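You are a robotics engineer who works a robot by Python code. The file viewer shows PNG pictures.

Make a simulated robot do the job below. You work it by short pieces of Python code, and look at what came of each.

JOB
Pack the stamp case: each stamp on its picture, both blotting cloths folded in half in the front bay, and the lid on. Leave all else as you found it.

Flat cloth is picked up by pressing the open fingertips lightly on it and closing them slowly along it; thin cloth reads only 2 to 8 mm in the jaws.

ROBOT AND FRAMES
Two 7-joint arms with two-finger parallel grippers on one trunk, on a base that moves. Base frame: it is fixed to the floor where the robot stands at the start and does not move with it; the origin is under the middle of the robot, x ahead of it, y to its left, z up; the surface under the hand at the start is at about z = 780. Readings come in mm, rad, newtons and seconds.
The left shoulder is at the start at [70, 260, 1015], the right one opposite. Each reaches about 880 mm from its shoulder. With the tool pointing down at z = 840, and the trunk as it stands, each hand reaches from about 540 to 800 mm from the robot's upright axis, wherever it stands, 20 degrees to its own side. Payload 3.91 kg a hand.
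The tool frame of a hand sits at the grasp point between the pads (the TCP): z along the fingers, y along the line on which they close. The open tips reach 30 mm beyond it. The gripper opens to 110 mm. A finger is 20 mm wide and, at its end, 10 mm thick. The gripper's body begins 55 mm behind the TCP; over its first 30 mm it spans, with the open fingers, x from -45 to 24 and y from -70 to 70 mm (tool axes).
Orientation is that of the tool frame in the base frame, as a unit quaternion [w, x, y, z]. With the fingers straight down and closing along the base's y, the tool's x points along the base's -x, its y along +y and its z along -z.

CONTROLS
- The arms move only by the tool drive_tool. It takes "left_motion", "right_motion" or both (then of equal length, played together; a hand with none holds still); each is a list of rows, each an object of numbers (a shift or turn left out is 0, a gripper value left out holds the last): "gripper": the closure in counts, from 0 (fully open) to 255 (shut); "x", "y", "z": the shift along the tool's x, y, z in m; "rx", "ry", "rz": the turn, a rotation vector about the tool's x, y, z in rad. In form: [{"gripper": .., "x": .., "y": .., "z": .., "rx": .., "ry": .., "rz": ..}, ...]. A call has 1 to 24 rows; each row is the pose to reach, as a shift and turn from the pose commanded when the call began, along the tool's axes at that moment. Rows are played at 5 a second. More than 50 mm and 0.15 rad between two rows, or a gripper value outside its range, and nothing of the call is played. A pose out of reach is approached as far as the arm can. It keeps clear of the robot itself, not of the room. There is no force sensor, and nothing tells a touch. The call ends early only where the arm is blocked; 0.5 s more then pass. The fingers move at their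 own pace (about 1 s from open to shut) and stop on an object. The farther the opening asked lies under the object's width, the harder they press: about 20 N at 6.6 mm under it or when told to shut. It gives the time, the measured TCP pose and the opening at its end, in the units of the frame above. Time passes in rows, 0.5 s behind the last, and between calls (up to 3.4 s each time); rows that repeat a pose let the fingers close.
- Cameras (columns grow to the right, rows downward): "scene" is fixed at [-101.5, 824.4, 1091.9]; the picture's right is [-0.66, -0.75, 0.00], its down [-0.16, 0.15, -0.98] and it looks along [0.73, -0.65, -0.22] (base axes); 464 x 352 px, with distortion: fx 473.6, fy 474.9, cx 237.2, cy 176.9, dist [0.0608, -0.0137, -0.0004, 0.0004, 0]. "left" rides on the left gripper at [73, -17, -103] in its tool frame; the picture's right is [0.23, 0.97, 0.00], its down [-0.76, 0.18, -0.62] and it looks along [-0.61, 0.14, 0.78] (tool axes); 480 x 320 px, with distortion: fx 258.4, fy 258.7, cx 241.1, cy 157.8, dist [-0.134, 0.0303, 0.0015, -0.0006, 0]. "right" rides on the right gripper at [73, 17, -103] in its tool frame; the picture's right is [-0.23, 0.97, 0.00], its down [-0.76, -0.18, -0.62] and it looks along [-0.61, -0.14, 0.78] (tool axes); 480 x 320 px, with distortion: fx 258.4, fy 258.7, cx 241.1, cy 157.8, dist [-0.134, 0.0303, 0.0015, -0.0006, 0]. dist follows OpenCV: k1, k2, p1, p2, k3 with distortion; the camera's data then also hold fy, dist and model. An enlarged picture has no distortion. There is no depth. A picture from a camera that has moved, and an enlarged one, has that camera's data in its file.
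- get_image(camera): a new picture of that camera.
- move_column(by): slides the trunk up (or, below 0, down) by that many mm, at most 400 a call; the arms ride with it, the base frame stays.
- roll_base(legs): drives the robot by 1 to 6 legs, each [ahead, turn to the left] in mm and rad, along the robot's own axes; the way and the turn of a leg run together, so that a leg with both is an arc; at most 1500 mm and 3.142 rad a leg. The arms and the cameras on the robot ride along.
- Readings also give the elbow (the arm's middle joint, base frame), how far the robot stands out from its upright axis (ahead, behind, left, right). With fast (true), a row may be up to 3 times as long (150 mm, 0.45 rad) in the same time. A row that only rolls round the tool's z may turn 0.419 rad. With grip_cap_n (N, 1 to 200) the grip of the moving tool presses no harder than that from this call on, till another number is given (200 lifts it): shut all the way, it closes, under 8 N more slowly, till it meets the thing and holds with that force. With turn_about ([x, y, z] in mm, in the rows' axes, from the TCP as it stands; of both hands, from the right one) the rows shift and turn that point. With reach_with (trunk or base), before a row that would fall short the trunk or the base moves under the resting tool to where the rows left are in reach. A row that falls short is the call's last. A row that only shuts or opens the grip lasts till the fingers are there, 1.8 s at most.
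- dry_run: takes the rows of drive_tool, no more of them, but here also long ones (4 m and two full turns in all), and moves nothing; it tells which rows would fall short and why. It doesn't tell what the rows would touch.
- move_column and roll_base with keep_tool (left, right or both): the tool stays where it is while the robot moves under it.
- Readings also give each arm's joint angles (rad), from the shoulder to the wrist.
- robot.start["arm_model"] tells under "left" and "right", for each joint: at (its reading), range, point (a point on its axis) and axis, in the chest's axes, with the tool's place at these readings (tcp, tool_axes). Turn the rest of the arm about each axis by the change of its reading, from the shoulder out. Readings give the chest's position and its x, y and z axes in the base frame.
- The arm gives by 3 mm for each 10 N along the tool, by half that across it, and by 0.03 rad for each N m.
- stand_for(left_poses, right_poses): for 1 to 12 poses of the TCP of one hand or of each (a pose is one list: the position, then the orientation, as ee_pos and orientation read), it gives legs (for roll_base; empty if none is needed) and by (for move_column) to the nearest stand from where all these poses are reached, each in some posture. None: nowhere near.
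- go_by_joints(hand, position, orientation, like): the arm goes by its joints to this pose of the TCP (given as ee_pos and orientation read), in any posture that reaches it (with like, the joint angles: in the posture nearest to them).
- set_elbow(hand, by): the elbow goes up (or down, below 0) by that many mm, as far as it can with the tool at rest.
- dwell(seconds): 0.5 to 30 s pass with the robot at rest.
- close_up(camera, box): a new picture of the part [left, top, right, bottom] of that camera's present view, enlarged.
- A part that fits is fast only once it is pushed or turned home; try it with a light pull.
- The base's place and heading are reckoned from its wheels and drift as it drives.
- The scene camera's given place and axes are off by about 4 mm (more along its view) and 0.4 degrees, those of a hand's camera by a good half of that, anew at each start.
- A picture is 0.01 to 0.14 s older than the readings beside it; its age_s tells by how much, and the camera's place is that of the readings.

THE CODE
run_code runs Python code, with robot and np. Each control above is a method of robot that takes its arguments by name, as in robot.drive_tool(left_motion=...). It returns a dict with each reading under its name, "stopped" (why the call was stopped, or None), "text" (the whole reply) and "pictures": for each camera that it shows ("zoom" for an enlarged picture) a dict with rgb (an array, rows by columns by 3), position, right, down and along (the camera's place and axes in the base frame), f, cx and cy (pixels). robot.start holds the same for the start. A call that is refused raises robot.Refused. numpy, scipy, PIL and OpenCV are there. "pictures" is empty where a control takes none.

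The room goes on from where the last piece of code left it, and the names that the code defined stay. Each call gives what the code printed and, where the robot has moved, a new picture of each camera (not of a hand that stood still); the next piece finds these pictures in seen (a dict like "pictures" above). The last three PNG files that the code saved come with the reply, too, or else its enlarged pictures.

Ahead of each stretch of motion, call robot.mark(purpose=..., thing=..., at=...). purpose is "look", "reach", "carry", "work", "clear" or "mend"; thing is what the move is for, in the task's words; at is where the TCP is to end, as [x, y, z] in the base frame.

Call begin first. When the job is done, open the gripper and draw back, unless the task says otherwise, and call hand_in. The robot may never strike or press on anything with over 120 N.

Request:
begin()

```text
The code runs in /workdir/runs/start0.
clock: 0.0
left_ee_pos: [468.5, 427.1, 930.3]
left_orientation: [0.0, 0.0, 1.0, -0.001]
left_grip_width: 109.8
left_joint angles: [-0.497, 2.433, 0.412, 1.892, -1.051, 0.602, 2.457]
left_elbow: [235.0, 497.5, 1258.8]
right_ee_pos: [456.7, -13.8, 1034.4]
right_orientation: [0.0, 0.0, 1.0, 0.0]
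right_grip_width: 110.1
right_joint angles: [2.564, -0.021, -2.096, 1.635, -0.935, 0.956, -3.009]
right_elbow: [289.3, -226.4, 1323.3]
trunk travel left (down, up): [-525.0, 415.0]
robot x, y, heading: [2.9, -2.0, -0.002]
stands out: [522.0, 284.0, 580.0, 326.0]
chest position: [-0.4, -0.6, 1013.8]
chest axes: [[1.0, 0.0, -0.0002], [0.0, 1.0, -0.0002], [0.0002, 0.0002, 1.0]]
at 0 s; pictures: scene, right, left
```

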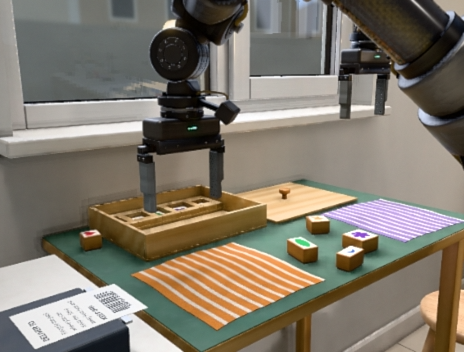

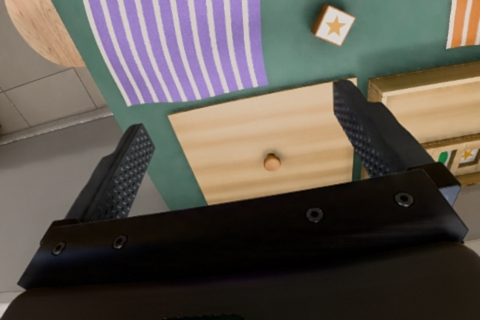

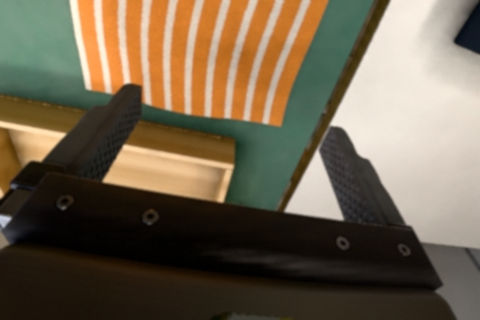

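```python
import numpy as np, cv2
from PIL import Image
print(robot.start.keys())
for k,v in robot.start.items():
    if k not in('pictures',): print(k, v)
for k,p in robot.start['pictures'].items():
    print(k,{a:b for a,b in p.items() if a!='rgb'})
r=robot.close_up(camera='scene',box=[70,160,290,290])
print(r['text'])
Image.fromarray(r['pictures']['zoom']['rgb']).save('a.png')
print({a:b for a,b in r['pictures']['zoom'].items() if a!='rgb'}, r['pictures']['zoom']['rgb'].shape)
r=robot.close_up(camera='scene',box=[260,170,464,300])
Image.fromarray(r['pictures']['zoom']['rgb']).save('b.png')
```

```text
dict_keys(['stopped', 'text', 'clock', 'left_ee_pos', 'left_orientation', 'left_grip_width', 'left_joint angles', 'left_elbow', 'right_ee_pos', 'right_orientation', 'right_grip_width', 'right_joint angles', 'right_elbow', 'trunk travel left (down, up)', 'robot x, y, heading', 'stands out', 'chest position', 'chest axes', 'pictures', 'arm_model'])
stopped None
text clock: 0.0
left_ee_pos: [468.5, 427.1, 930.3]
left_orientation: [0.0, 0.0, 1.0, -0.001]
left_grip_width: 109.8
left_joint angles: [-0.497, 2.433, 0.412, 1.892, -1.051, 0.602, 2.457]
left_elbow: [235.0, 497.5, 1258.8]
right_ee_pos: [456.7, -13.8, 1034.4]
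right_orientation: [0.0, 0.0, 1.0, 0.0]
right_grip_width: 110.1
right_joint angles: [2.564, -0.021, -2.096, 1.635, -0.935, 0.956, -3.009]
right_elbow: [289.3, -226.4, 1323.3]
trunk travel left (down, up): [-525.0, 415.0]
robot x, y, heading: [2.9, -2.0, -0.002]
stands out: [522.0, 284.0, 580.0, 326.0]
chest position: [-0.4, -0.6, 1013.8]
chest axes: [[1.0, 0.0, -0.0002], [0.0, 1.0, -0.0002], [0.0002, 0.0002, 1.0]]
clock 0.0
left_ee_pos [468.5, 427.1, 930.3]
left_orientation [0.0, 0.0, 1.0, -0.001]
left_grip_width 109.8
left_joint angles [-0.497, 2.433, 0.412, 1.892, -1.051, 0.602, 2.457]
left_elbow [235.0, 497.5, 1258.8]
right_ee_pos [456.7, -13.8, 1034.4]
right_orientation [0.0, 0.0, 1.0, 0.0]
right_grip_width 110.1
right_joint angles [2.564, -0.021, -2.096, 1.635, -0.935, 0.956, -3.009]
right_elbow [289.3, -226.4, 1323.3]
trunk travel left (down, up) [-525.0, 415.0]
robot x, y, heading [2.9, -2.0, -0.002]
stands out [522.0, 284.0, 580.0, 326.0]
chest position [-0.4, -0.6, 1013.8]
chest axes [[1.0, 0.0, -0.0002], [0.0, 1.0, -0.0002], [0.0002, 0.0002, 1.0]]
arm_model {'left': {'at': [-0.49812, 2.43369, 0.41137, 1.89246, -1.05034, 0.60231, 2.45725], 'range': [[-1.15192, 2.96706], [-0.40143, 2.56563], [-2.56563, 2.56563], [0.03491, 2.51327], [-1.46608, 1.46608], [-2.00713, 2.00713], [-3.00197, 3.00197]], 'point': [[69.8, 187.6, 0.1], [69.8, 260.0, 0.1], [111.0, 333.8, 75.9], [236.0, 496.6, 246.2], [433.8, 398.1, 168.8], [467.8, 425.9, 104.9], [467.9, 426.0, 49.9]], 'axis': [[0.0, -1.0, -0.0002], [0.8786, 0.0001, -0.4776], [-0.3628, -0.6502, -0.6676], [0.0667, 0.6964, -0.7145], [-0.638, -0.5208, -0.5672], [-0.6324, 0.7747, 0.0], [-0.0005, -0.0005, 1.0]], 'slides': [False, False, False, False, False, False, False], 'tcp': [467.9, 426.0, -85.1], 'tool_axes': [[-1.0, -0.0003,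 -0.0005], [-0.0003, 1.0, 0.0005], [0.0005, 0.0005, -1.0]]}, 'right': {'at': [2.56424, -0.02059, -2.09562, 1.63555, -0.9355, 0.95679, -3.00877], 'range': [[-1.15192, 2.96706], [-0.40143, 2.56563], [-2.56563, 2.56563], [0.03491, 2.51327], [-1.46608, 1.46608], [-2.00713, 2.00713], [-3.00197, 3.00197]], 'point': [[69.8, -188.0, 0.0], [69.8, -260.3, 0.0], [131.8, -258.0, 95.1], [289.0, -225.8, 308.1], [393.5, -23.3, 254.2], [456.3, -14.9, 209.5], [456.3, -14.9, 154.5]], 'axis': [[0.0, -1.0, -0.0002], [0.838, 0.0001, -0.5456], [0.5455, 0.0204, 0.8379], [-0.7308, 0.5009, 0.4636], [0.5709, 0.0763, 0.8175], [-0.1325, 0.9912, 0.0], [0.0002, 0.0001, -1.0]], 'slides': [False, False, False, False, False, False, False], 'tcp': [456.4, -14.9, 19.5], 'tool_axes': [[-1.0, -0.0001, -0.0002], [-0.0001, 1.0, 0.0001], [0.0002, 0.0001, -1.0]]}}
scene {'position': array([-101.5,  824.4, 1091.9]), 'right': array([-0.6628, -0.7488,  0.    ]), 'down': array([-0.1648,  0.1458, -0.9755]), 'along': array([ 0.7304, -0.6466, -0.22  ]), 'f': 473.6, 'cx': 237.2, 'cy': 176.9, 'fy': 474.9, 'dist': array([ 0.0608, -0.0137, -0.0004,  0.0004,  0.    ]), 'model': 'radial', 'age_s': 0.021}
right {'position': array([ 384.7,    2.1, 1138.3]), 'right': array([ 2.258e-01,  9.742e-01, -3.000e-04]), 'down': array([ 0.7632, -0.1767,  0.6216]), 'along': array([ 0.6055, -0.1407, -0.7834]), 'f': 258.4, 'cx': 241.1, 'cy': 157.8, 'fy': 258.7, 'dist': array([-0.134 ,  0.0303,  0.0015, -0.0006,  0.    ]), 'model': 'radial', 'age_s': 0.047}
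left {'position': array([ 395.9,  410.3, 1032.1]), 'right': array([-0.2258,  0.9742, -0.0013]), 'down': array([0.7615, 0.1773, 0.6234]), 'along': array([ 0.6075,  0.1397, -0.7819]), 'f': 258.4, 'cx': 241.1, 'cy': 157.8, 'fy': 258.7, 'dist': array([-0.134 ,  0.0303,  0.0015, -0.0006,  0.    ]), 'model': 'radial', 'age_s': 0.037}
2.12 times; it has an f, cx and cy of its own
{'position': array([-101.5,  824.4, 1091.9]), 'right': array([-0.6628, -0.7488,  0.    ]), 'down': array([-0.1648,  0.1458, -0.9755]), 'along': array([ 0.7304, -0.6466, -0.22  ]), 'f': 1004.4, 'cx': 352.1, 'cy': 75.9, 'age_s': 0.021} (354, 464, 3)
at 0 s; pictures: a.png, b.png
```

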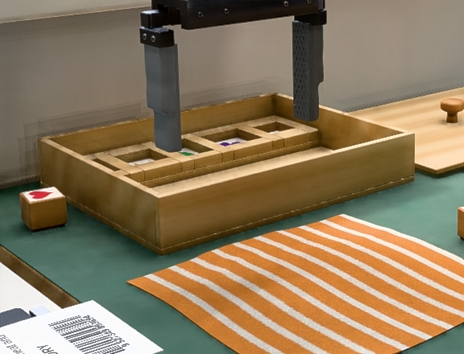

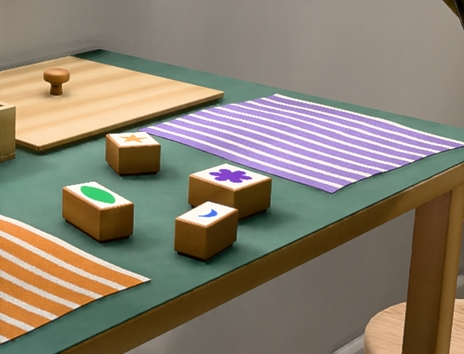

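```python
from scipy.spatial.transform import Rotation as Rot
def ray(p,u,v):
    if 'dist' in p and p['dist'] is not None:
        K=np.array([[p['f'],0,p['cx']],[0,p.get('fy',p['f']),p['cy']],[0,0,1]])
        xy=cv2.undistortPointsIter(np.array([[[u,v]]],float),K,np.array(p['dist'],float),None,None,(cv2.TERM_CRITERIA_COUNT|cv2.TERM_CRITERIA_EPS,100,1e-9))[0,0]
    else:
        xy=np.array([(u-p['cx'])/p['f'],(v-p['cy'])/p.get('fy',p['f'])])
    d=np.array(p['right'])*xy[0]+np.array(p['down'])*xy[1]+np.array(p['along'])
    return np.array(p['position'],float),d/np.linalg.norm(d)
def onz(p,u,v,z):
    o,d=ray(p,u,v); return o+d*(z-o[2])/d[2]
def proj(p,P):
    P=np.atleast_2d(np.array(P,float))-np.array(p['position'])
    c=np.stack([P@np.array(p['right']),P@np.array(p['down']),P@np.array(p['along'])],1)
    x=c[:,0]/c[:,2];y=c[:,1]/c[:,2]
    if 'dist' in p and p['dist'] is not None:
        k1,k2,p1,p2,k3=p['dist'];r2=x*x+y*y;f=1+k1*r2+k2*r2**2+k3*r2**3
        x,y=x*f+2*p1*x*y+p2*(r2+2*x*x),y*f+p1*(r2+2*y*y)+2*p2*x*y
    return np.stack([x*p['f']+p['cx'],y*p.get('fy',p['f'])+p['cy']],1)
def tri(obs):
    A=np.zeros((3,3));b=np.zeros(3)
    rs=[ray(*o) for o in obs]
    for o,d in rs:
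        M=np.eye(3)-np.outer(d,d);A+=M;b+=M@o
    X=np.linalg.solve(A,b)
    return X,[float(np.linalg.norm(np.cross(X-o,d))) for o,d in rs]
Z={}
def zoom(cam,box,name,scale=2):
    r=robot.close_up(camera=cam,box=box); p=r['pictures']['zoom']; Z[name]=p
    im=Image.fromarray(p['rgb'])
    if scale!=1: im=im.resize((im.width*scale,im.height*scale),Image.BICUBIC)
    im.save(name+'.png'); print(name,r['text'],p['rgb'].shape,p['f'],p['cx'],p['cy'])
    return p
def ortho(p,z,x0,x1,y0,y1,res=1.0,name=None,grid=50):
    # top-down: up=+x, left=+y
    xs=np.arange(x1,x0,-res);ys=np.arange(y1,y0,-res)
    X,Y=np.meshgrid(xs,ys,indexing='ij')
    P=np.stack([X.ravel(),Y.ravel(),np.full(X.size,z)],1)
    uv=proj(p,P).astype(np.float32)
    c=(P-np.array(p['position']))
    dep=c@np.array(p['along'])
    rr=np.hypot(c@np.array(p['right']),c@np.array(p['down']))/np.maximum(dep,1e-6)
    uv[(dep<=0)|(rr>1.5)]=-10
    im=cv2.remap(np.ascontiguousarray(p['rgb']),uv[:,0].reshape(X.shape),uv[:,1].reshape(X.shape),cv2.INTER_CUBIC)
    raw=im.copy()
    if grid:
        for gx in np.arange(np.ceil(x0/grid)*grid,x1,grid):
            r=int(round((x1-gx)/res)); 
            ov=im.copy();cv2.line(ov,(0,r),(im.shape[1],r),(255,255,255),1);im=cv2.addWeighted(ov,.35,im,.65,0)
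            cv2.putText(im,str(int(gx)),(2,r-2),0,.4,(255,255,0),1)
        for gy in np.arange(np.ceil(y0/grid)*grid,y1,grid):
            c_=int(round((y1-gy)/res))
            ov=im.copy();cv2.line(ov,(c_,0),(c_,im.shape[0]),(255,255,255),1);im=cv2.addWeighted(ov,.35,im,.65,0)
            cv2.putText(im,str(int(gy)),(c_+2,12),0,.4,(255,255,0),1)
    if name: Image.fromarray(im).save(name+'.png')
    return raw
S0=robot.start['pictures']
ortho(S0['scene'],780,200,850,-350,600,1.0,'o1')
ortho(S0['right'],780,200,850,-350,600,1.0,'o2')
ortho(S0['left'],780,200,850,-350,600,1.0,'o3')
```

```text
at 0 s; pictures: o1.png, o2.png, o3.png
```

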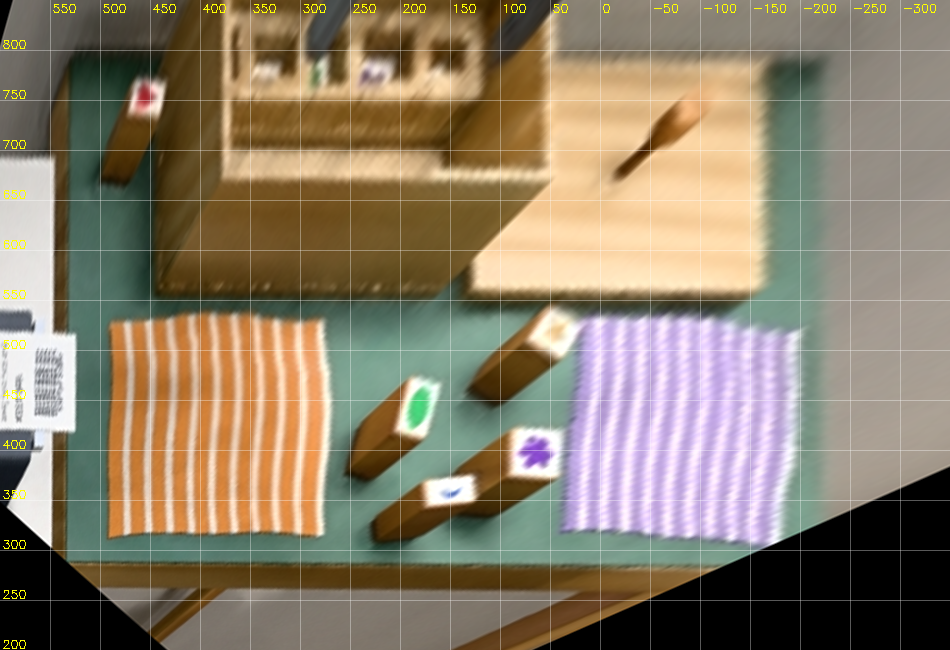

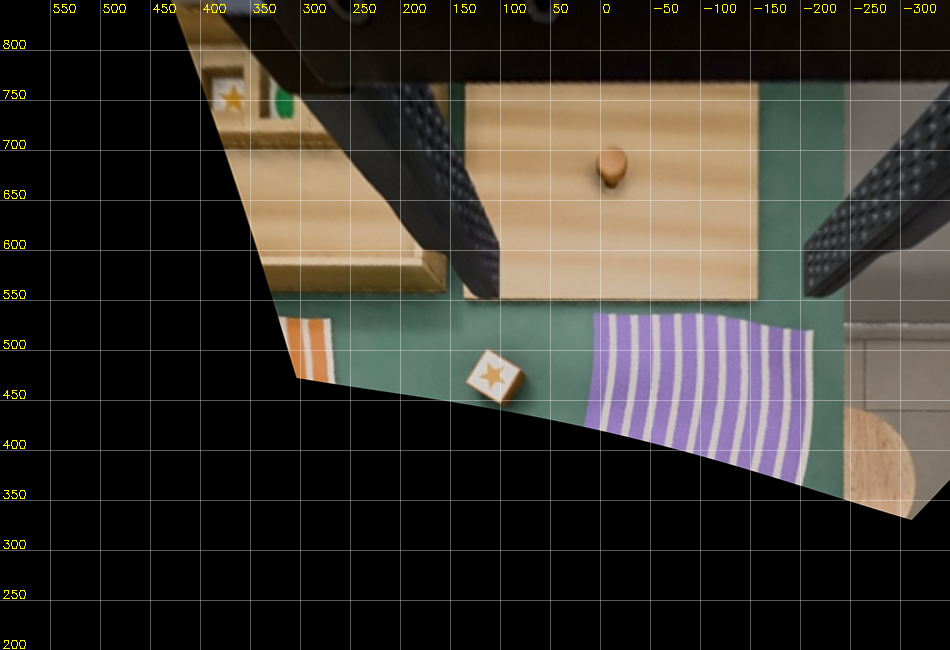

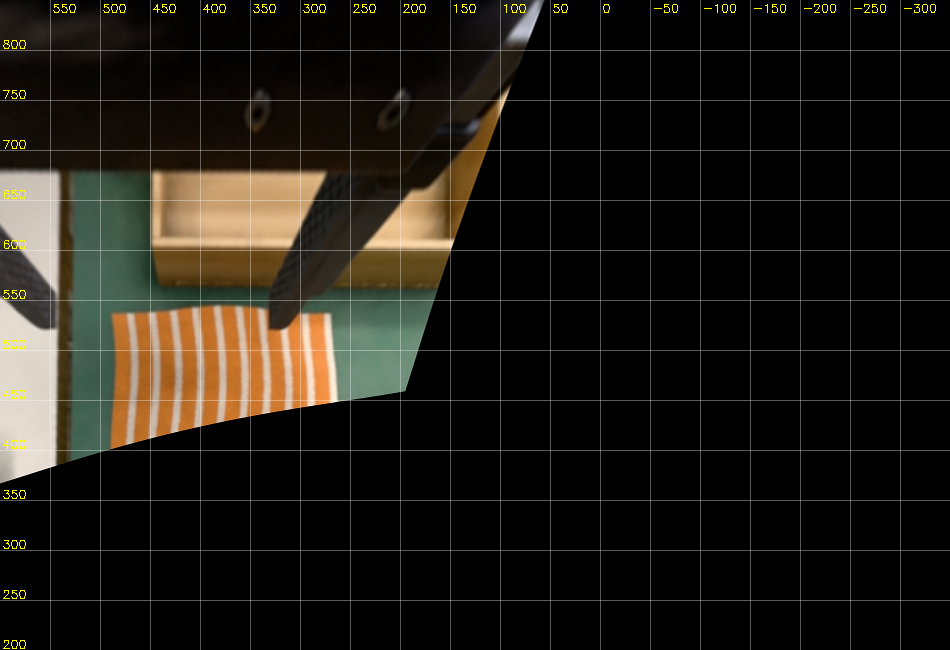

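```python
zoom('scene',[110,185,188,243],'z1');
zoom('scene',[160,180,238,238],'z2');
zoom('right',[400,115,480,195],'z3');
```

```text
z1 5.98 times; it has an f, cx and cy of its own (354, 464, 3) 2832.7 757.8 -43.9
z2 5.96 times; it has an f, cx and cy of its own (354, 464, 3) 2820.9 459.1 -13.4
z3 3.55 times; it has an f, cx and cy of its own (320, 480, 3) 917.0 -530.7 173.0
at 0 s; pictures: z1.png, z2.png, z3.png
```

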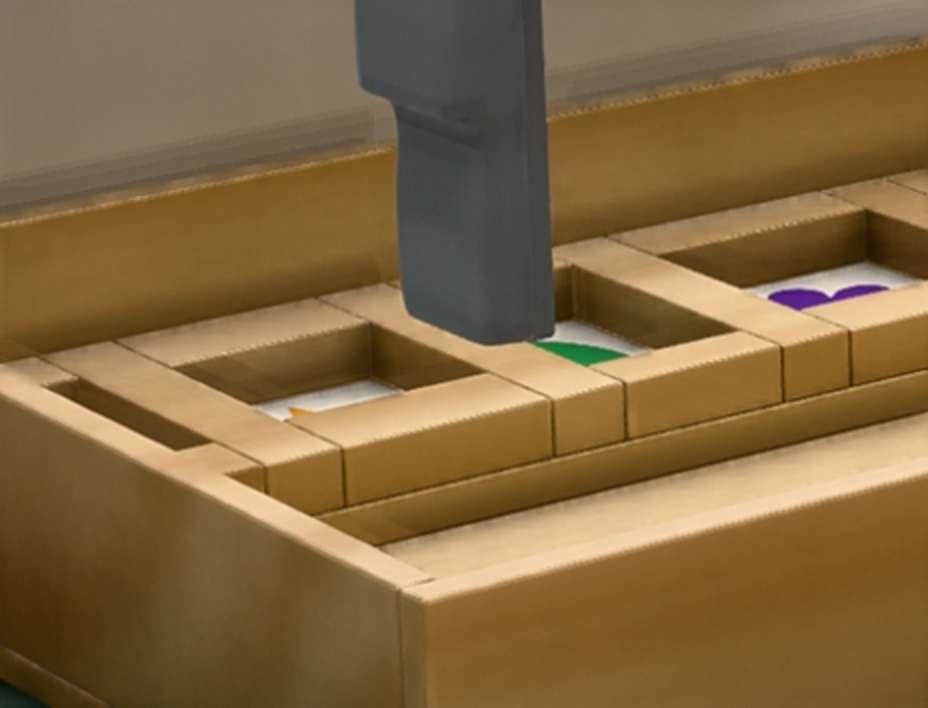

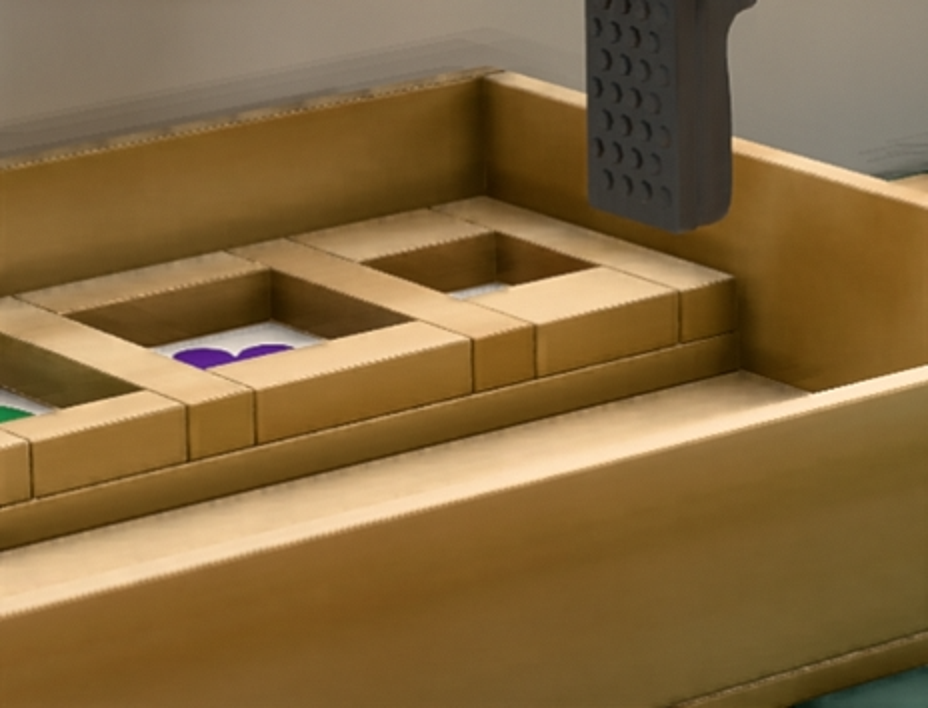

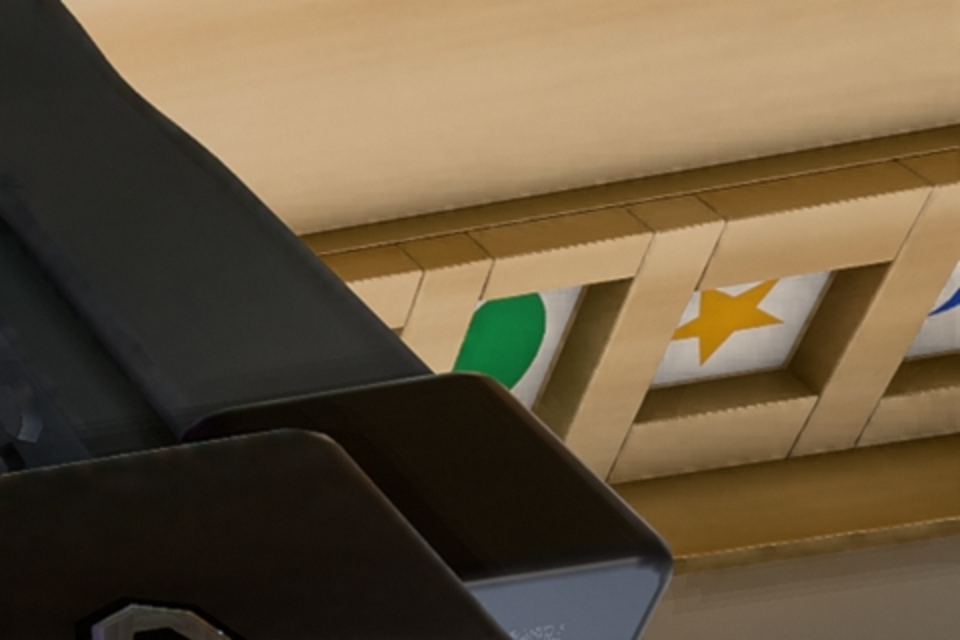

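```python
zoom('scene',[280,205,384,283],'z4');
zoom('scene',[65,195,169,273],'z5');
zoom('scene',[225,165,365,235],'z6');
```

```text
z4 4.49 times; it has an f, cx and cy of its own (354, 464, 3) 2128.4 -191.7 -122.5
z5 4.50 times; it has an f, cx and cy of its own (354, 464, 3) 2133.5 770.1 -78.4
z6 3.33 times; it has an f, cx and cy of its own (354, 464, 3) 1576.1 40.6 100.7
at 0 s; pictures: z4.png, z5.png, z6.png
```

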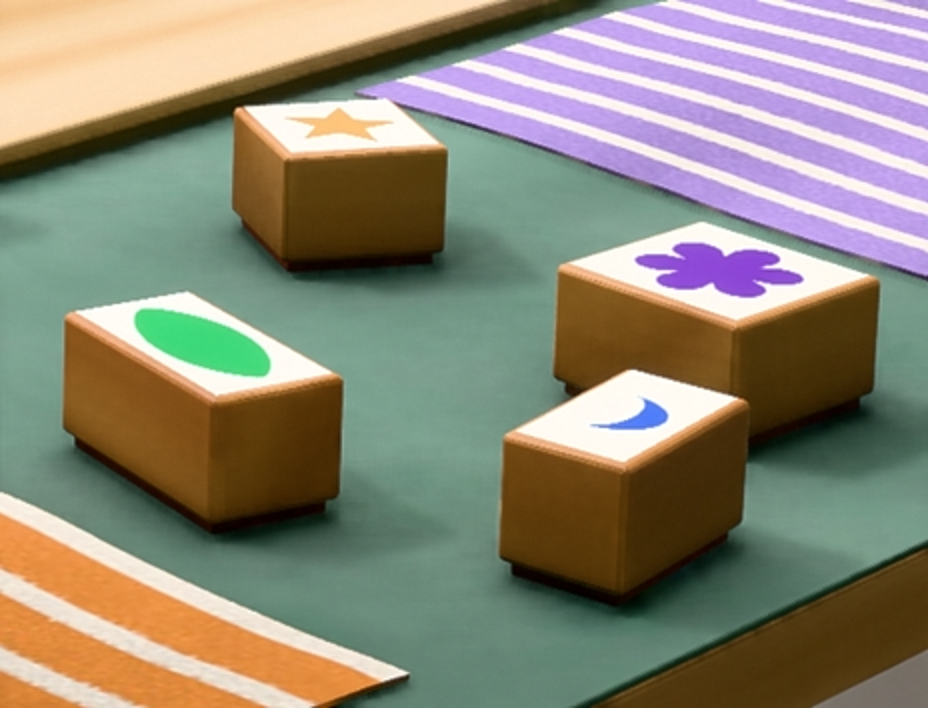

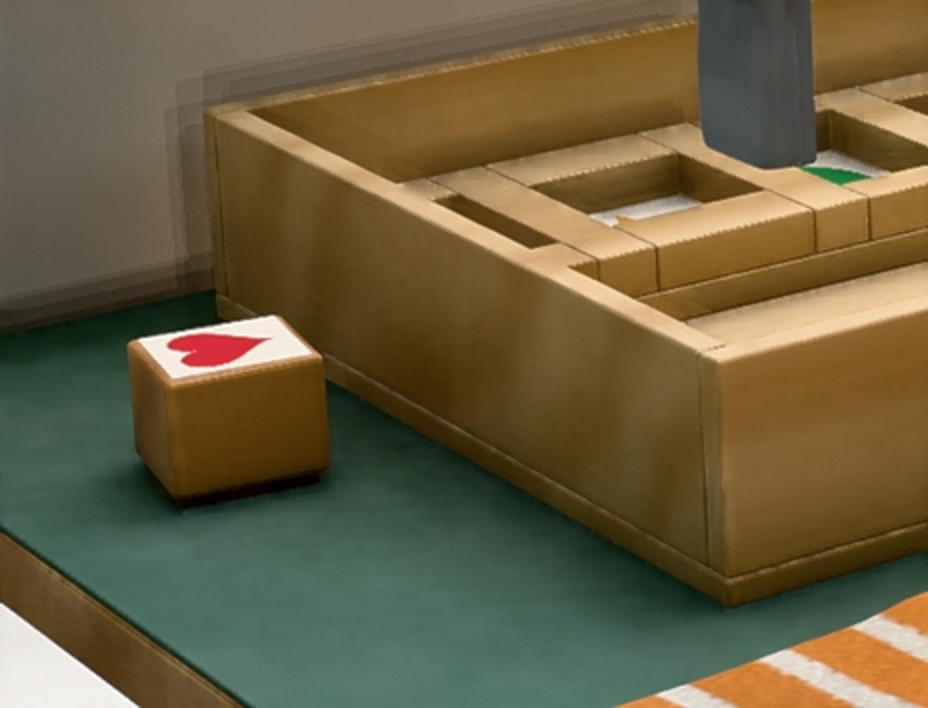

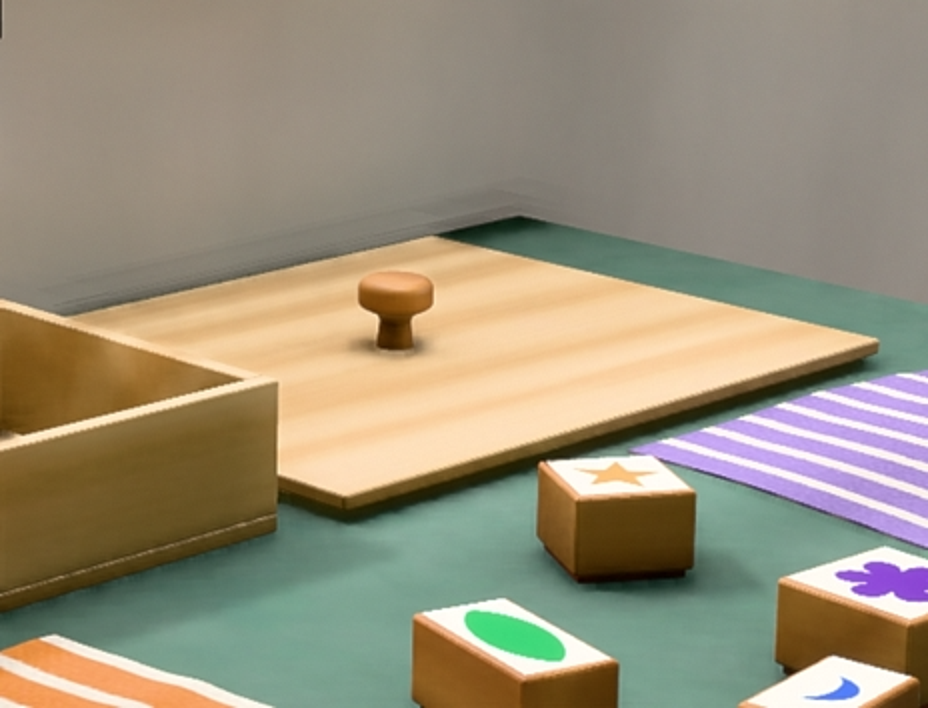

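```python
zoom('right',[290,0,410,80],'r1');
zoom('right',[330,50,480,150],'r2');
zoom('right',[150,70,360,210],'r3');
```

```text
r1 3.27 times; it has an f, cx and cy of its own (320, 480, 3) 845.8 -151.5 579.3
r2 2.61 times; it has an f, cx and cy of its own (320, 480, 3) 673.6 -235.9 332.2
r3 2.19 times; it has an f, cx and cy of its own (320, 480, 3) 566.5 206.4 201.7
at 0 s; pictures: r1.png, r2.png, r3.png
```

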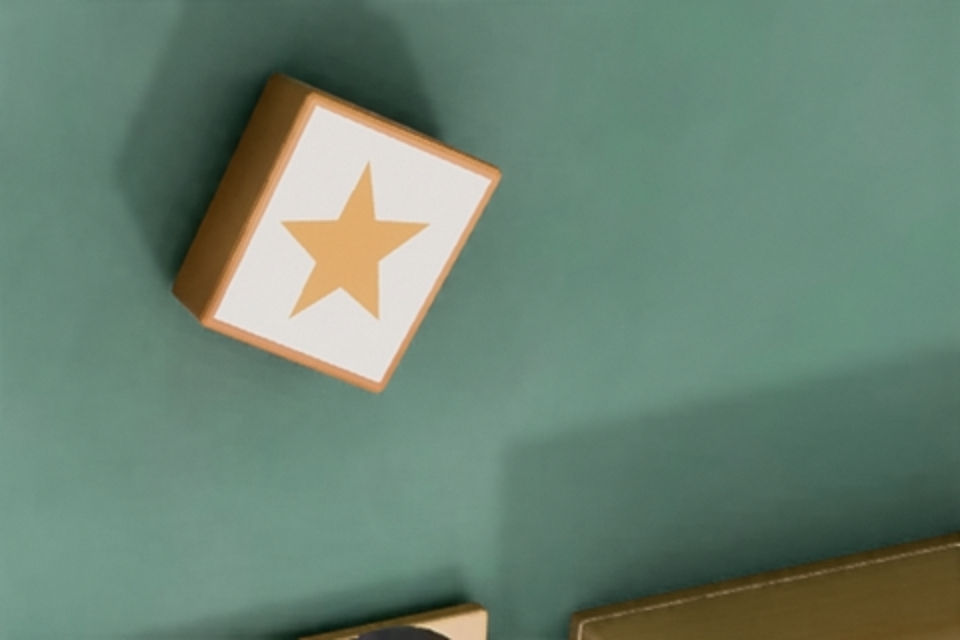

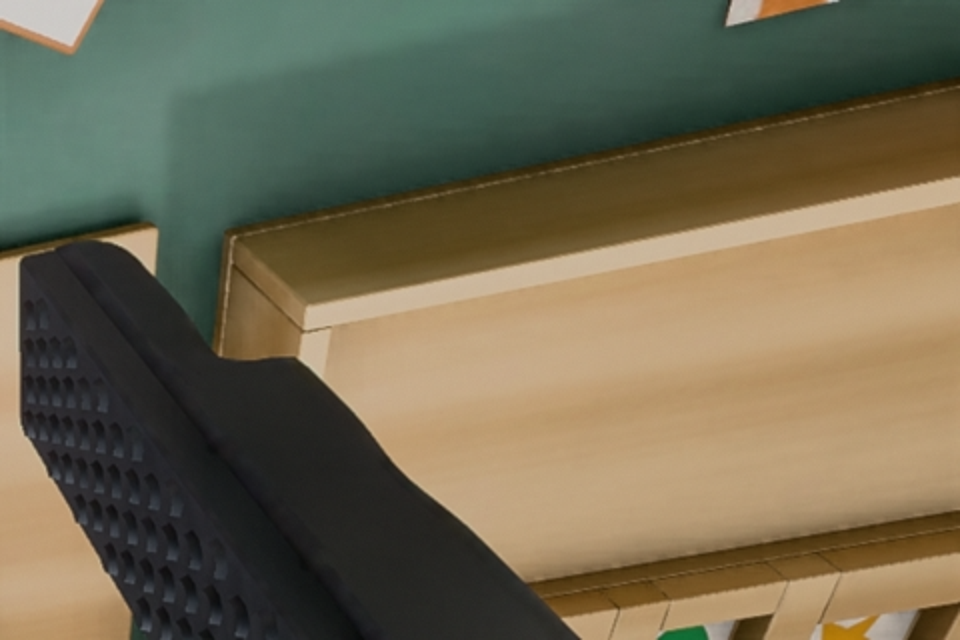

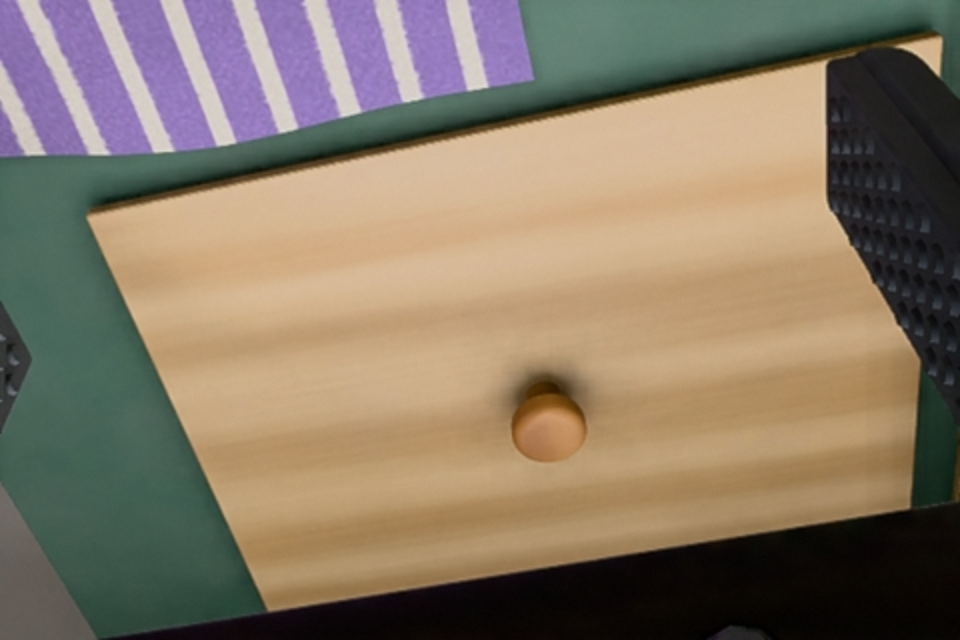

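```python
zoom('left',[150,100,300,200],'l1');
zoom('left',[0,60,150,160],'l2');
zoom('scene',[210,185,288,243],'z7');
```

```text
l1 3.13 times; it has an f, cx and cy of its own (320, 480, 3) 809.7 292.4 185.5
l2 2.63 times; it has an f, cx and cy of its own (320, 480, 3) 679.9 723.7 304.6
z7 5.95 times; it has an f, cx and cy of its own (354, 464, 3) 2817.9 161.8 -42.8
at 0 s; pictures: l1.png, l2.png, z7.png
```

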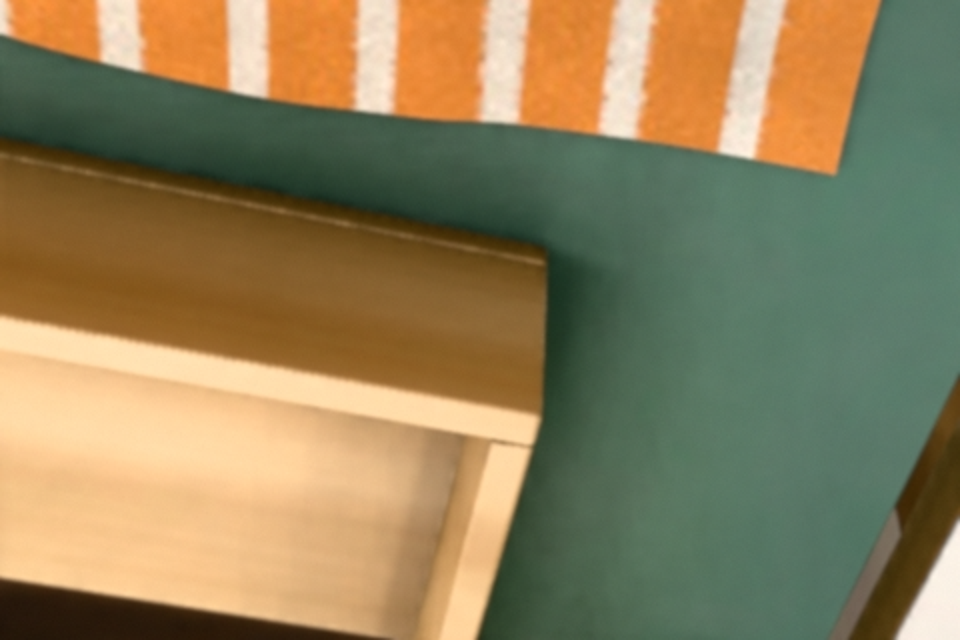

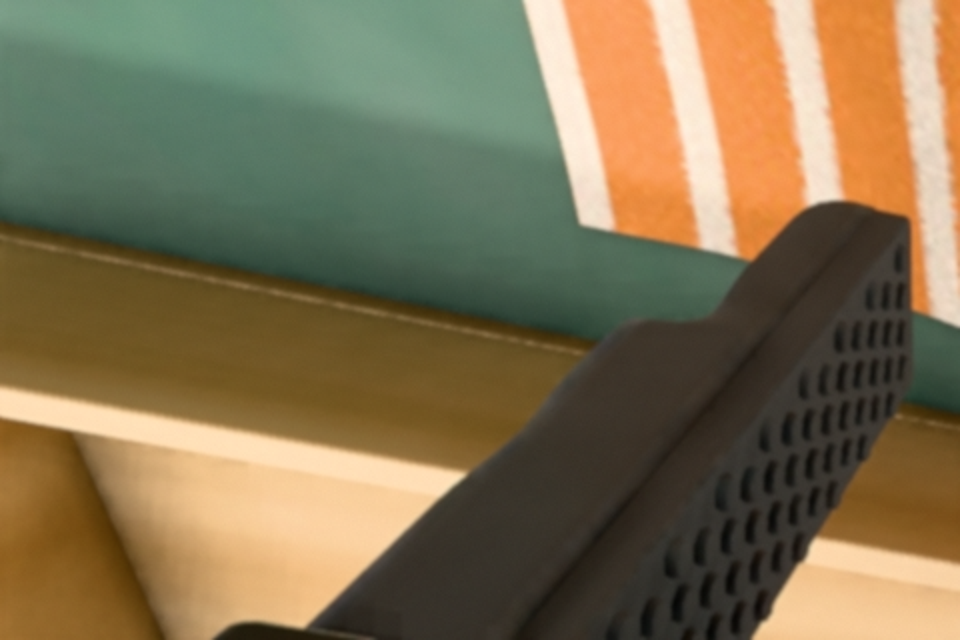

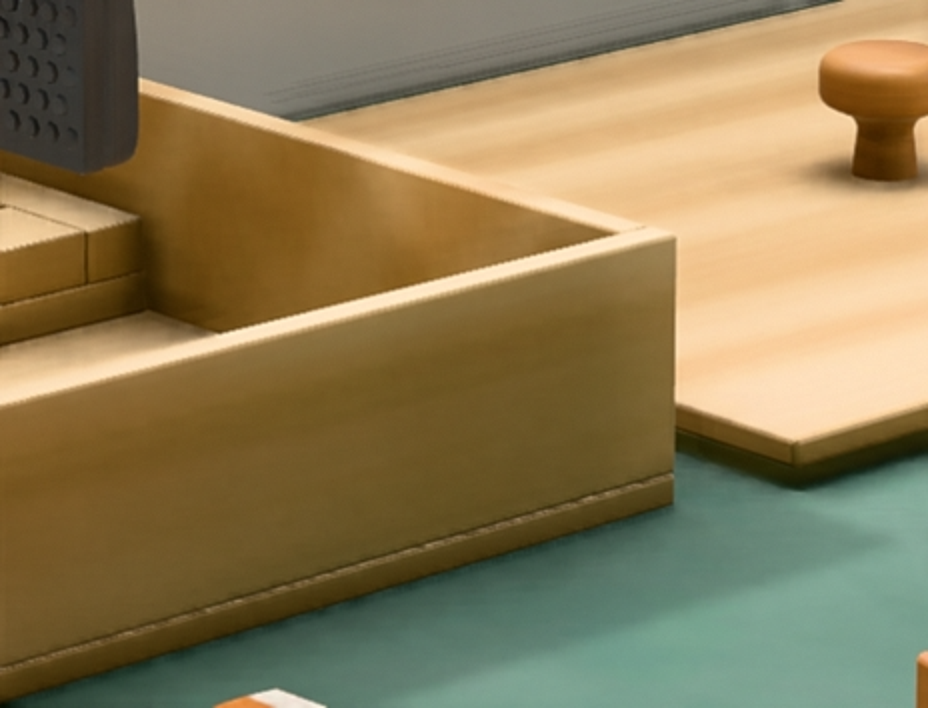

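```python
def O(n,u,v,s=2): return (Z[n],(u+.5)/s-.5,(v+.5)/s-.5)
np.set_printoptions(precision=1,suppress=True)
def T(name,*obs):
    X,e=tri(obs); print(name,X,np.round(e,1)); return X
T('case FL top',O('z5',722,361),O('l1',541,416))
T('case FL bot',O('z5',729,605),O('l1',547,250))
T('case FR top',O('z7',676,237),O('r2',305,305))
T('case FR bot',O('z7',673,503),O('r2',226,231))
T('lid FL top',O('z7',797,444),O('r3',941,37))
T('lid FR top',O('z6',878,341),O('r3',88,216))
T('knob top',O('z6',396,281),O('r3',549,430))
T('star c',O('z4',340,124),O('r1',355,246))
T('star corner',O('z4',288,156),O('r1',501,171))
T('star corner',O('z4',447,147),O('r1',311,91))
T('star corner',O('z4',236,108),O('r1',380,393))
T('purple corner',O('z4',356,95),O('r3',535,79))
T('orange corner',O('z6',50,635),O('r2',726,26),O('l2',580,224))
T('orange corner2',O('r2',726,26),O('l2',580,224))
T('star pocket far right top',O('z1',371,322),O('z3',635,421))
T('star pocket near right top',O('z1',489,373),O('z3',697,290))
T('star pocket far left top',O('z1',172,367),O('z3',815,396))
T('star pocket near left top',O('z1',286,420),O('z3',892,262))
T('leaf pocket near right top',O('z1',742,330),O('z3',478,301))
T('seam',O('z1',552,400),O('z3',724,220))
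T('seam',O('z1',625,381),O('z3',655,232))
T('seam',O('z1',343,452),O('z3',933,186))
T('seam low',O('z1',554,456),O('z3',695,195))
```

```text
case FL top [565.3 440.5 824.7] [2.6 2.6]
case FL bot [565.9 440.8 775.6] [2.2 2.2]
case FR top [560.8 157.1 823.4] [0.2 0.2]
case FR bot [560.4 157.2 775.2] [0.2 0.2]
lid FL top [551.6 135.4 783.4] [0.2 0.2]
lid FR top [ 552.8 -154.8  781.3] [1.5 1.5]
knob top [665.1  -9.7 807.5] [0.7 0.7]
star c [469.8 102.5 803. ] [0.9 0.9]
star corner [463.9 127.4 802.3] [1.1 1.1]
star corner [444.8  95.7 802.1] [1.5 1.5]
star corner [496.1 107.5 801.7] [0.6 0.6]
purple corner [540.8   7.9 773.9] [0.4 0.4]
orange corner [535.  271.8 778.1] [1.9 2.  3.1]
orange corner2 [534.1 271.  780.9] [2. 2.]
star pocket far right top [759.3 335.9 800.2] [1.6 1.6]
star pocket near right top [718.8 336.5 800.3] [1.6 1.6]
star pocket far left top [760.  375.  800.1] [2. 2.]
star pocket near left top [719.3 375.9 800.4] [2. 2.]
leaf pocket near right top [711.5 289.1 799.9] [1.4 1.4]
seam [699.2 336.  799.8] [1.5 1.5]
seam [698.8 321.7 800.3] [1.5 1.5]
seam [698.9 376.8 799.9] [1.9 1.9]
seam low [698.8 336.4 790.2] [1.7 1.7]
at 0 s; pictures: none, as the robot has not moved
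```

```python
AM=robot.start['arm_model']
def fk(h,q,full=False):
    m=AM[h];R=np.eye(3);t=np.zeros(3);pts=[];axs=[]
    for i in range(7):
        a=np.array(m['axis'][i]);a/=np.linalg.norm(a);p=np.array(m['point'][i])
        pts.append(R@p+t);axs.append(R@a)
        Ri=Rot.from_rotvec(a*(q[i]-m['at'][i])).as_matrix()
        t=R@(p-Ri@p)+t;R=R@Ri
    P=R@np.array(m['tcp'])+t;Rt=R@np.array(m['tool_axes']).T
    return (P,Rt,np.array(pts),np.array(axs)) if full else (P,Rt)
for h in ('left','right'):
    P,Rt,pts,axs=fk(h,AM[h]['at'],True)
    print(h,np.linalg.norm(np.diff(pts,axis=0),axis=1))
    for e in (0.035,0.2,0.4,0.6,1,2,2.51):
        q=np.array(AM[h]['at']);q[3]=e
        P,Rt,pts,axs=fk(h,q,True);print(e,np.linalg.norm(pts[5]-pts[1]))
def Rdown(yaw=0,pitch=0,roll=0):
    # yaw about base z (deg); pitch>0: fingers lean to the hand's 'ahead' (-tool x); roll about ahead axis
    R0=np.diag([-1.,1,-1])
    return (Rot.from_euler('z',yaw,degrees=True)*Rot.from_euler('x',roll,degrees=True)*Rot.from_euler('y',-pitch,degrees=True)).as_matrix()@R0
def quat(R):
    q=Rot.from_matrix(R).as_quat();return [q[3],q[0],q[1],q[2]]
def Rq(q): return Rot.from_quat([q[1],q[2],q[3],q[0]]).as_matrix()
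def pose(P,R): return [float(x) for x in P]+[float(x) for x in quat(R)]
print(Rdown(0,20)[:,2])
print(robot.stand_for(left_poses=[pose([740,410,835],Rdown()),pose([740,185,835],Rdown())]))
print(robot.stand_for(left_poses=[pose([680,375,812],Rdown(-90))],right_poses=[pose([680,225,812],Rdown(90))]))
print(robot.stand_for(left_poses=[pose([680,375,812],Rdown(-90)),pose([425,-10,808],Rdown(-90)),pose([425,455,808],Rdown(-90))],right_poses=[pose([680,225,812],Rdown(90)),pose([425,-170,808],Rdown(90)),pose([425,305,808],Rdown(90))]))
```

```text
left [ 72.4 113.5 266.7 234.1  77.5  55. ]
0.035 653.4705247190302
0.2 655.5086057930746
0.4 652.2253649784585
0.6 642.6740699272647
1 605.2647959732541
2 418.37276654614686
2.51 287.9063039407901
right [ 72.3 113.5 266.7 234.2  77.5  55. ]
0.035 660.4702426587124
0.2 662.4611156763176
0.4 659.0250619974648
0.6 649.2172367814436
1 610.9879680779662
2 420.2265696129129
2.51 286.48615554720845
[ 0.3  0.  -0.9]
{'stopped': None, 'text': 'legs: [[0.0, 0.464], [167.7, 0.0], [0.0, -0.464]]\nby: 0.0', 'legs': [[0.0, 0.464], [167.7, 0.0], [0.0, -0.464]], 'by': 0.0, 'pictures': {}}
{'stopped': None, 'text': 'legs: [[0.0, 0.983], [270.4, 0.0], [0.0, -0.983]]\nby: 0.0', 'legs': [[0.0, 0.983], [270.4, 0.0], [0.0, -0.983]], 'by': 0.0, 'pictures': {}}
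{'stopped': None, 'text': 'legs: None\nby: None', 'legs': None, 'by': None, 'pictures': {}}
at 0 s; pictures: scene
```

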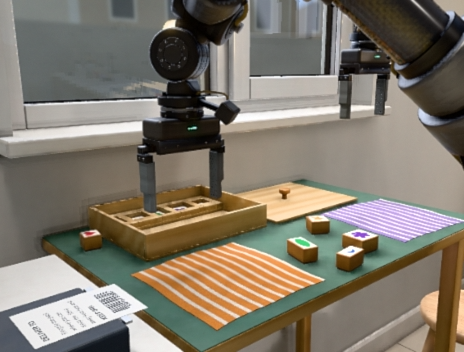

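```python
zoom('scene',[320,70,424,148],'s1');
zoom('scene',[0,90,140,260],'s2');
zoom('scene',[280,220,464,352],'s3');
```

```text
s1 4.52 times; it has an f, cx and cy of its own (354, 464, 3) 2142.0 -372.7 481.4
s2 2.10 times; it has an f, cx and cy of its own (354, 464, 3) 994.2 492.6 181.1
s3 2.56 times; it has an f, cx and cy of its own (354, 464, 3) 1212.6 -108.8 -99.0
at 0 s; pictures: s1.png, s2.png, s3.png
```

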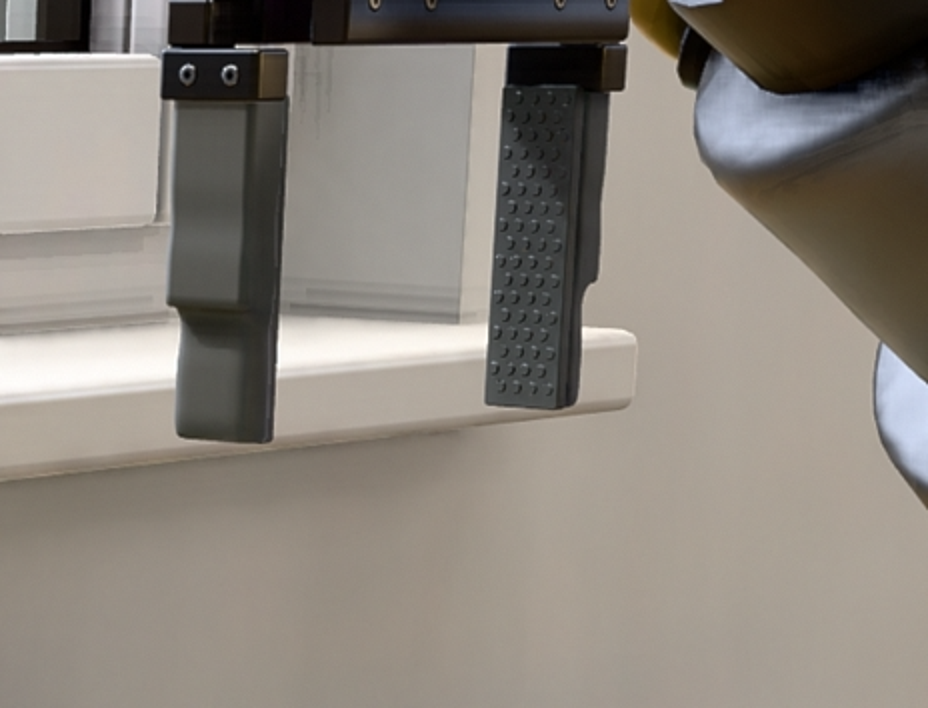

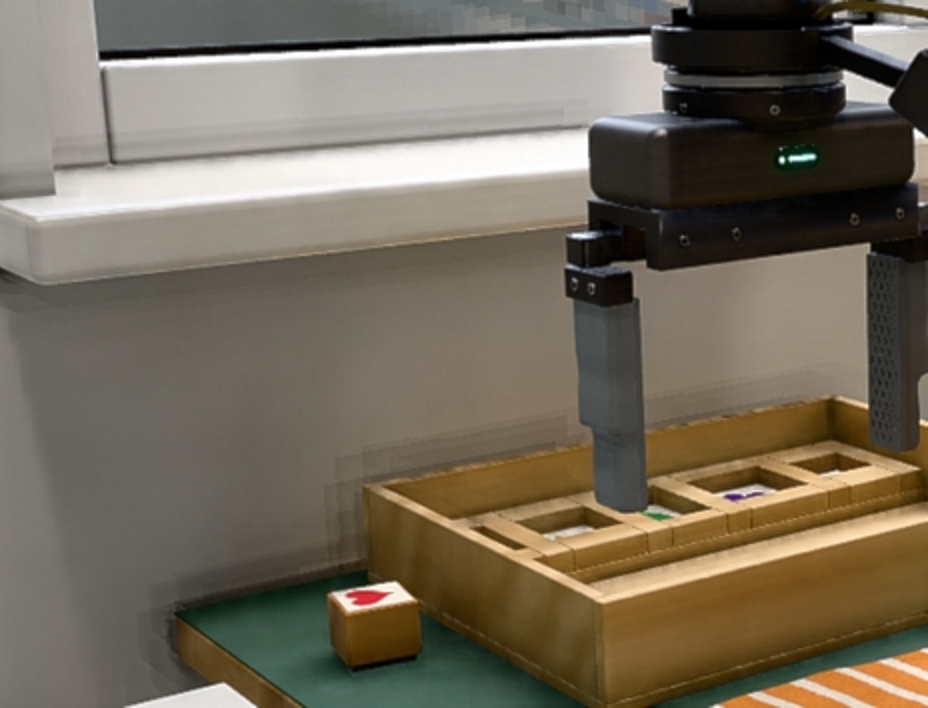

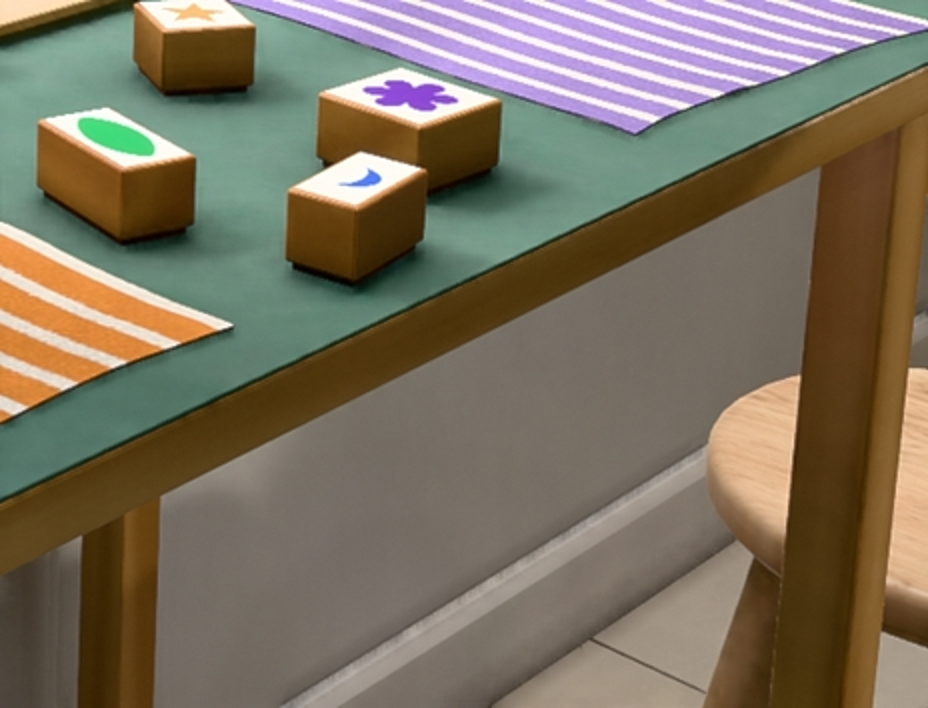

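```python
def onx(p,u,v,x):
    o,d=ray(p,u,v); return o+d*(x-o[0])/d[0]
def ony(p,u,v,y):
    o,d=ray(p,u,v); return o+d*(y-o[1])/d[1]
# skirting foot on floor
for u,v in ((492,707),(735,543)): print('skirt',onz(*O('s3',u,v),0))
for u,v in ((100,270),(165,160)): pass
print('table far left',onz(*O('s2',177,613),776),'far right',onz(*O('z6',520,216),776))
print('table front',onz(*O('s3',0,502),776),onz(*O('s3',927,65),776))
for xw in (820,850,880):
    a=onx(*O('s2',55,195),xw); print('reveal bottom',a,'sill corner',onz(*O('s2',38,222),a[2]), 'under',)
    a=onx(*O('s1',459,322),xw); print('  reveal bottom R',a,'sill corner',onz(*O('s1',634,333),a[2]))
print('case BL top',onz(*O('z5',206,110),823),'BR top',onz(*O('z2',505,70),823),'FL',onz(*O('z5',722,361),823),'FR',onz(*O('z7',676,237),823))
ST0={'star':[('z4',236,108),('z4',388,98),('z4',447,147),('z4',288,156)],
'leaf':[('z4',66,316),('z4',190,292),('z4',343,376),('z4',213,403)],
'flower':[('z4',558,269),('z4',699,221),('z4',879,278),('z4',737,326)],
'moon':[('z4',503,438),('z4',632,368),('z4',749,402),('z4',625,471)],
'heart':[('z5',128,343),('z5',278,315),('z5',324,357),('z5',170,387)]}
def rect(c):
    c=np.array(c)[:,:2];e1=(c[1]-c[0]+c[2]-c[3])/2;e2=(c[3]-c[0]+c[2]-c[1])/2
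    return c.mean(0),round(np.linalg.norm(e1),1),round(np.degrees(np.arctan2(e1[1],e1[0])),1),round(np.linalg.norm(e2),1),round(np.degrees(np.arctan2(e2[1],e2[0])),1)
for k,v in ST0.items():
    print(k,rect([onz(*O(*o),801.5) for o in v]))
ortho(Z['z4'],802,290,520,60,280,0.3,'o1');ortho(Z['z5'],802,640,740,430,530,0.2,'o2')
```

```text
skirt [ 787.1 -692.7    0. ]
skirt [  783.8 -1064.9     0. ]
table far left [800.9 526.1 776. ] far right [ 796.1 -231.7  776. ]
table front [291.4 401.3 776. ] [ 286.5 -130.4  776. ]
reveal bottom [820.  554.9 971.5] sill corner [741.9 585.2 971.5] under
  reveal bottom R [ 820.  -599.4  972.1] sill corner [ 746.7 -600.1  972.1]
reveal bottom [850.  546.1 967.6] sill corner [769.3 577.4 967.6] under
  reveal bottom R [ 850.  -645.7  968.2] sill corner [ 774.3 -646.5  968.2]
reveal bottom [880.  537.3 963.7] sill corner [796.8 569.7 963.7] under
  reveal bottom R [ 880.  -692.1  964.3] sill corner [ 802.  -692.9  964.3]
case BL top [786.4 438.3 823. ] BR top [780.5 154.9 823. ] FL [564.3 438.7 823. ] FR [561.2 156.4 823. ]
star (array([473. , 100.1]), np.float64(36.6), np.float64(-120.5), np.float64(36.1), np.float64(148.9))
leaf (array([402.6, 228.2]), np.float64(29.6), np.float64(-103.8), np.float64(51.4), np.float64(164.6))
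flower (array([360.9, 118.8]), np.float64(45.7), np.float64(-92.8), np.float64(43.7), np.float64(177.6))
moon (array([325.8, 198.6]), np.float64(46.3), np.float64(-83.8), np.float64(24.5), np.float64(-174.0))
heart (array([690. , 479.7]), np.float64(31.0), np.float64(-97.1), np.float64(30.9), np.float64(171.3))
at 0 s; pictures: o1.png, o2.png
```

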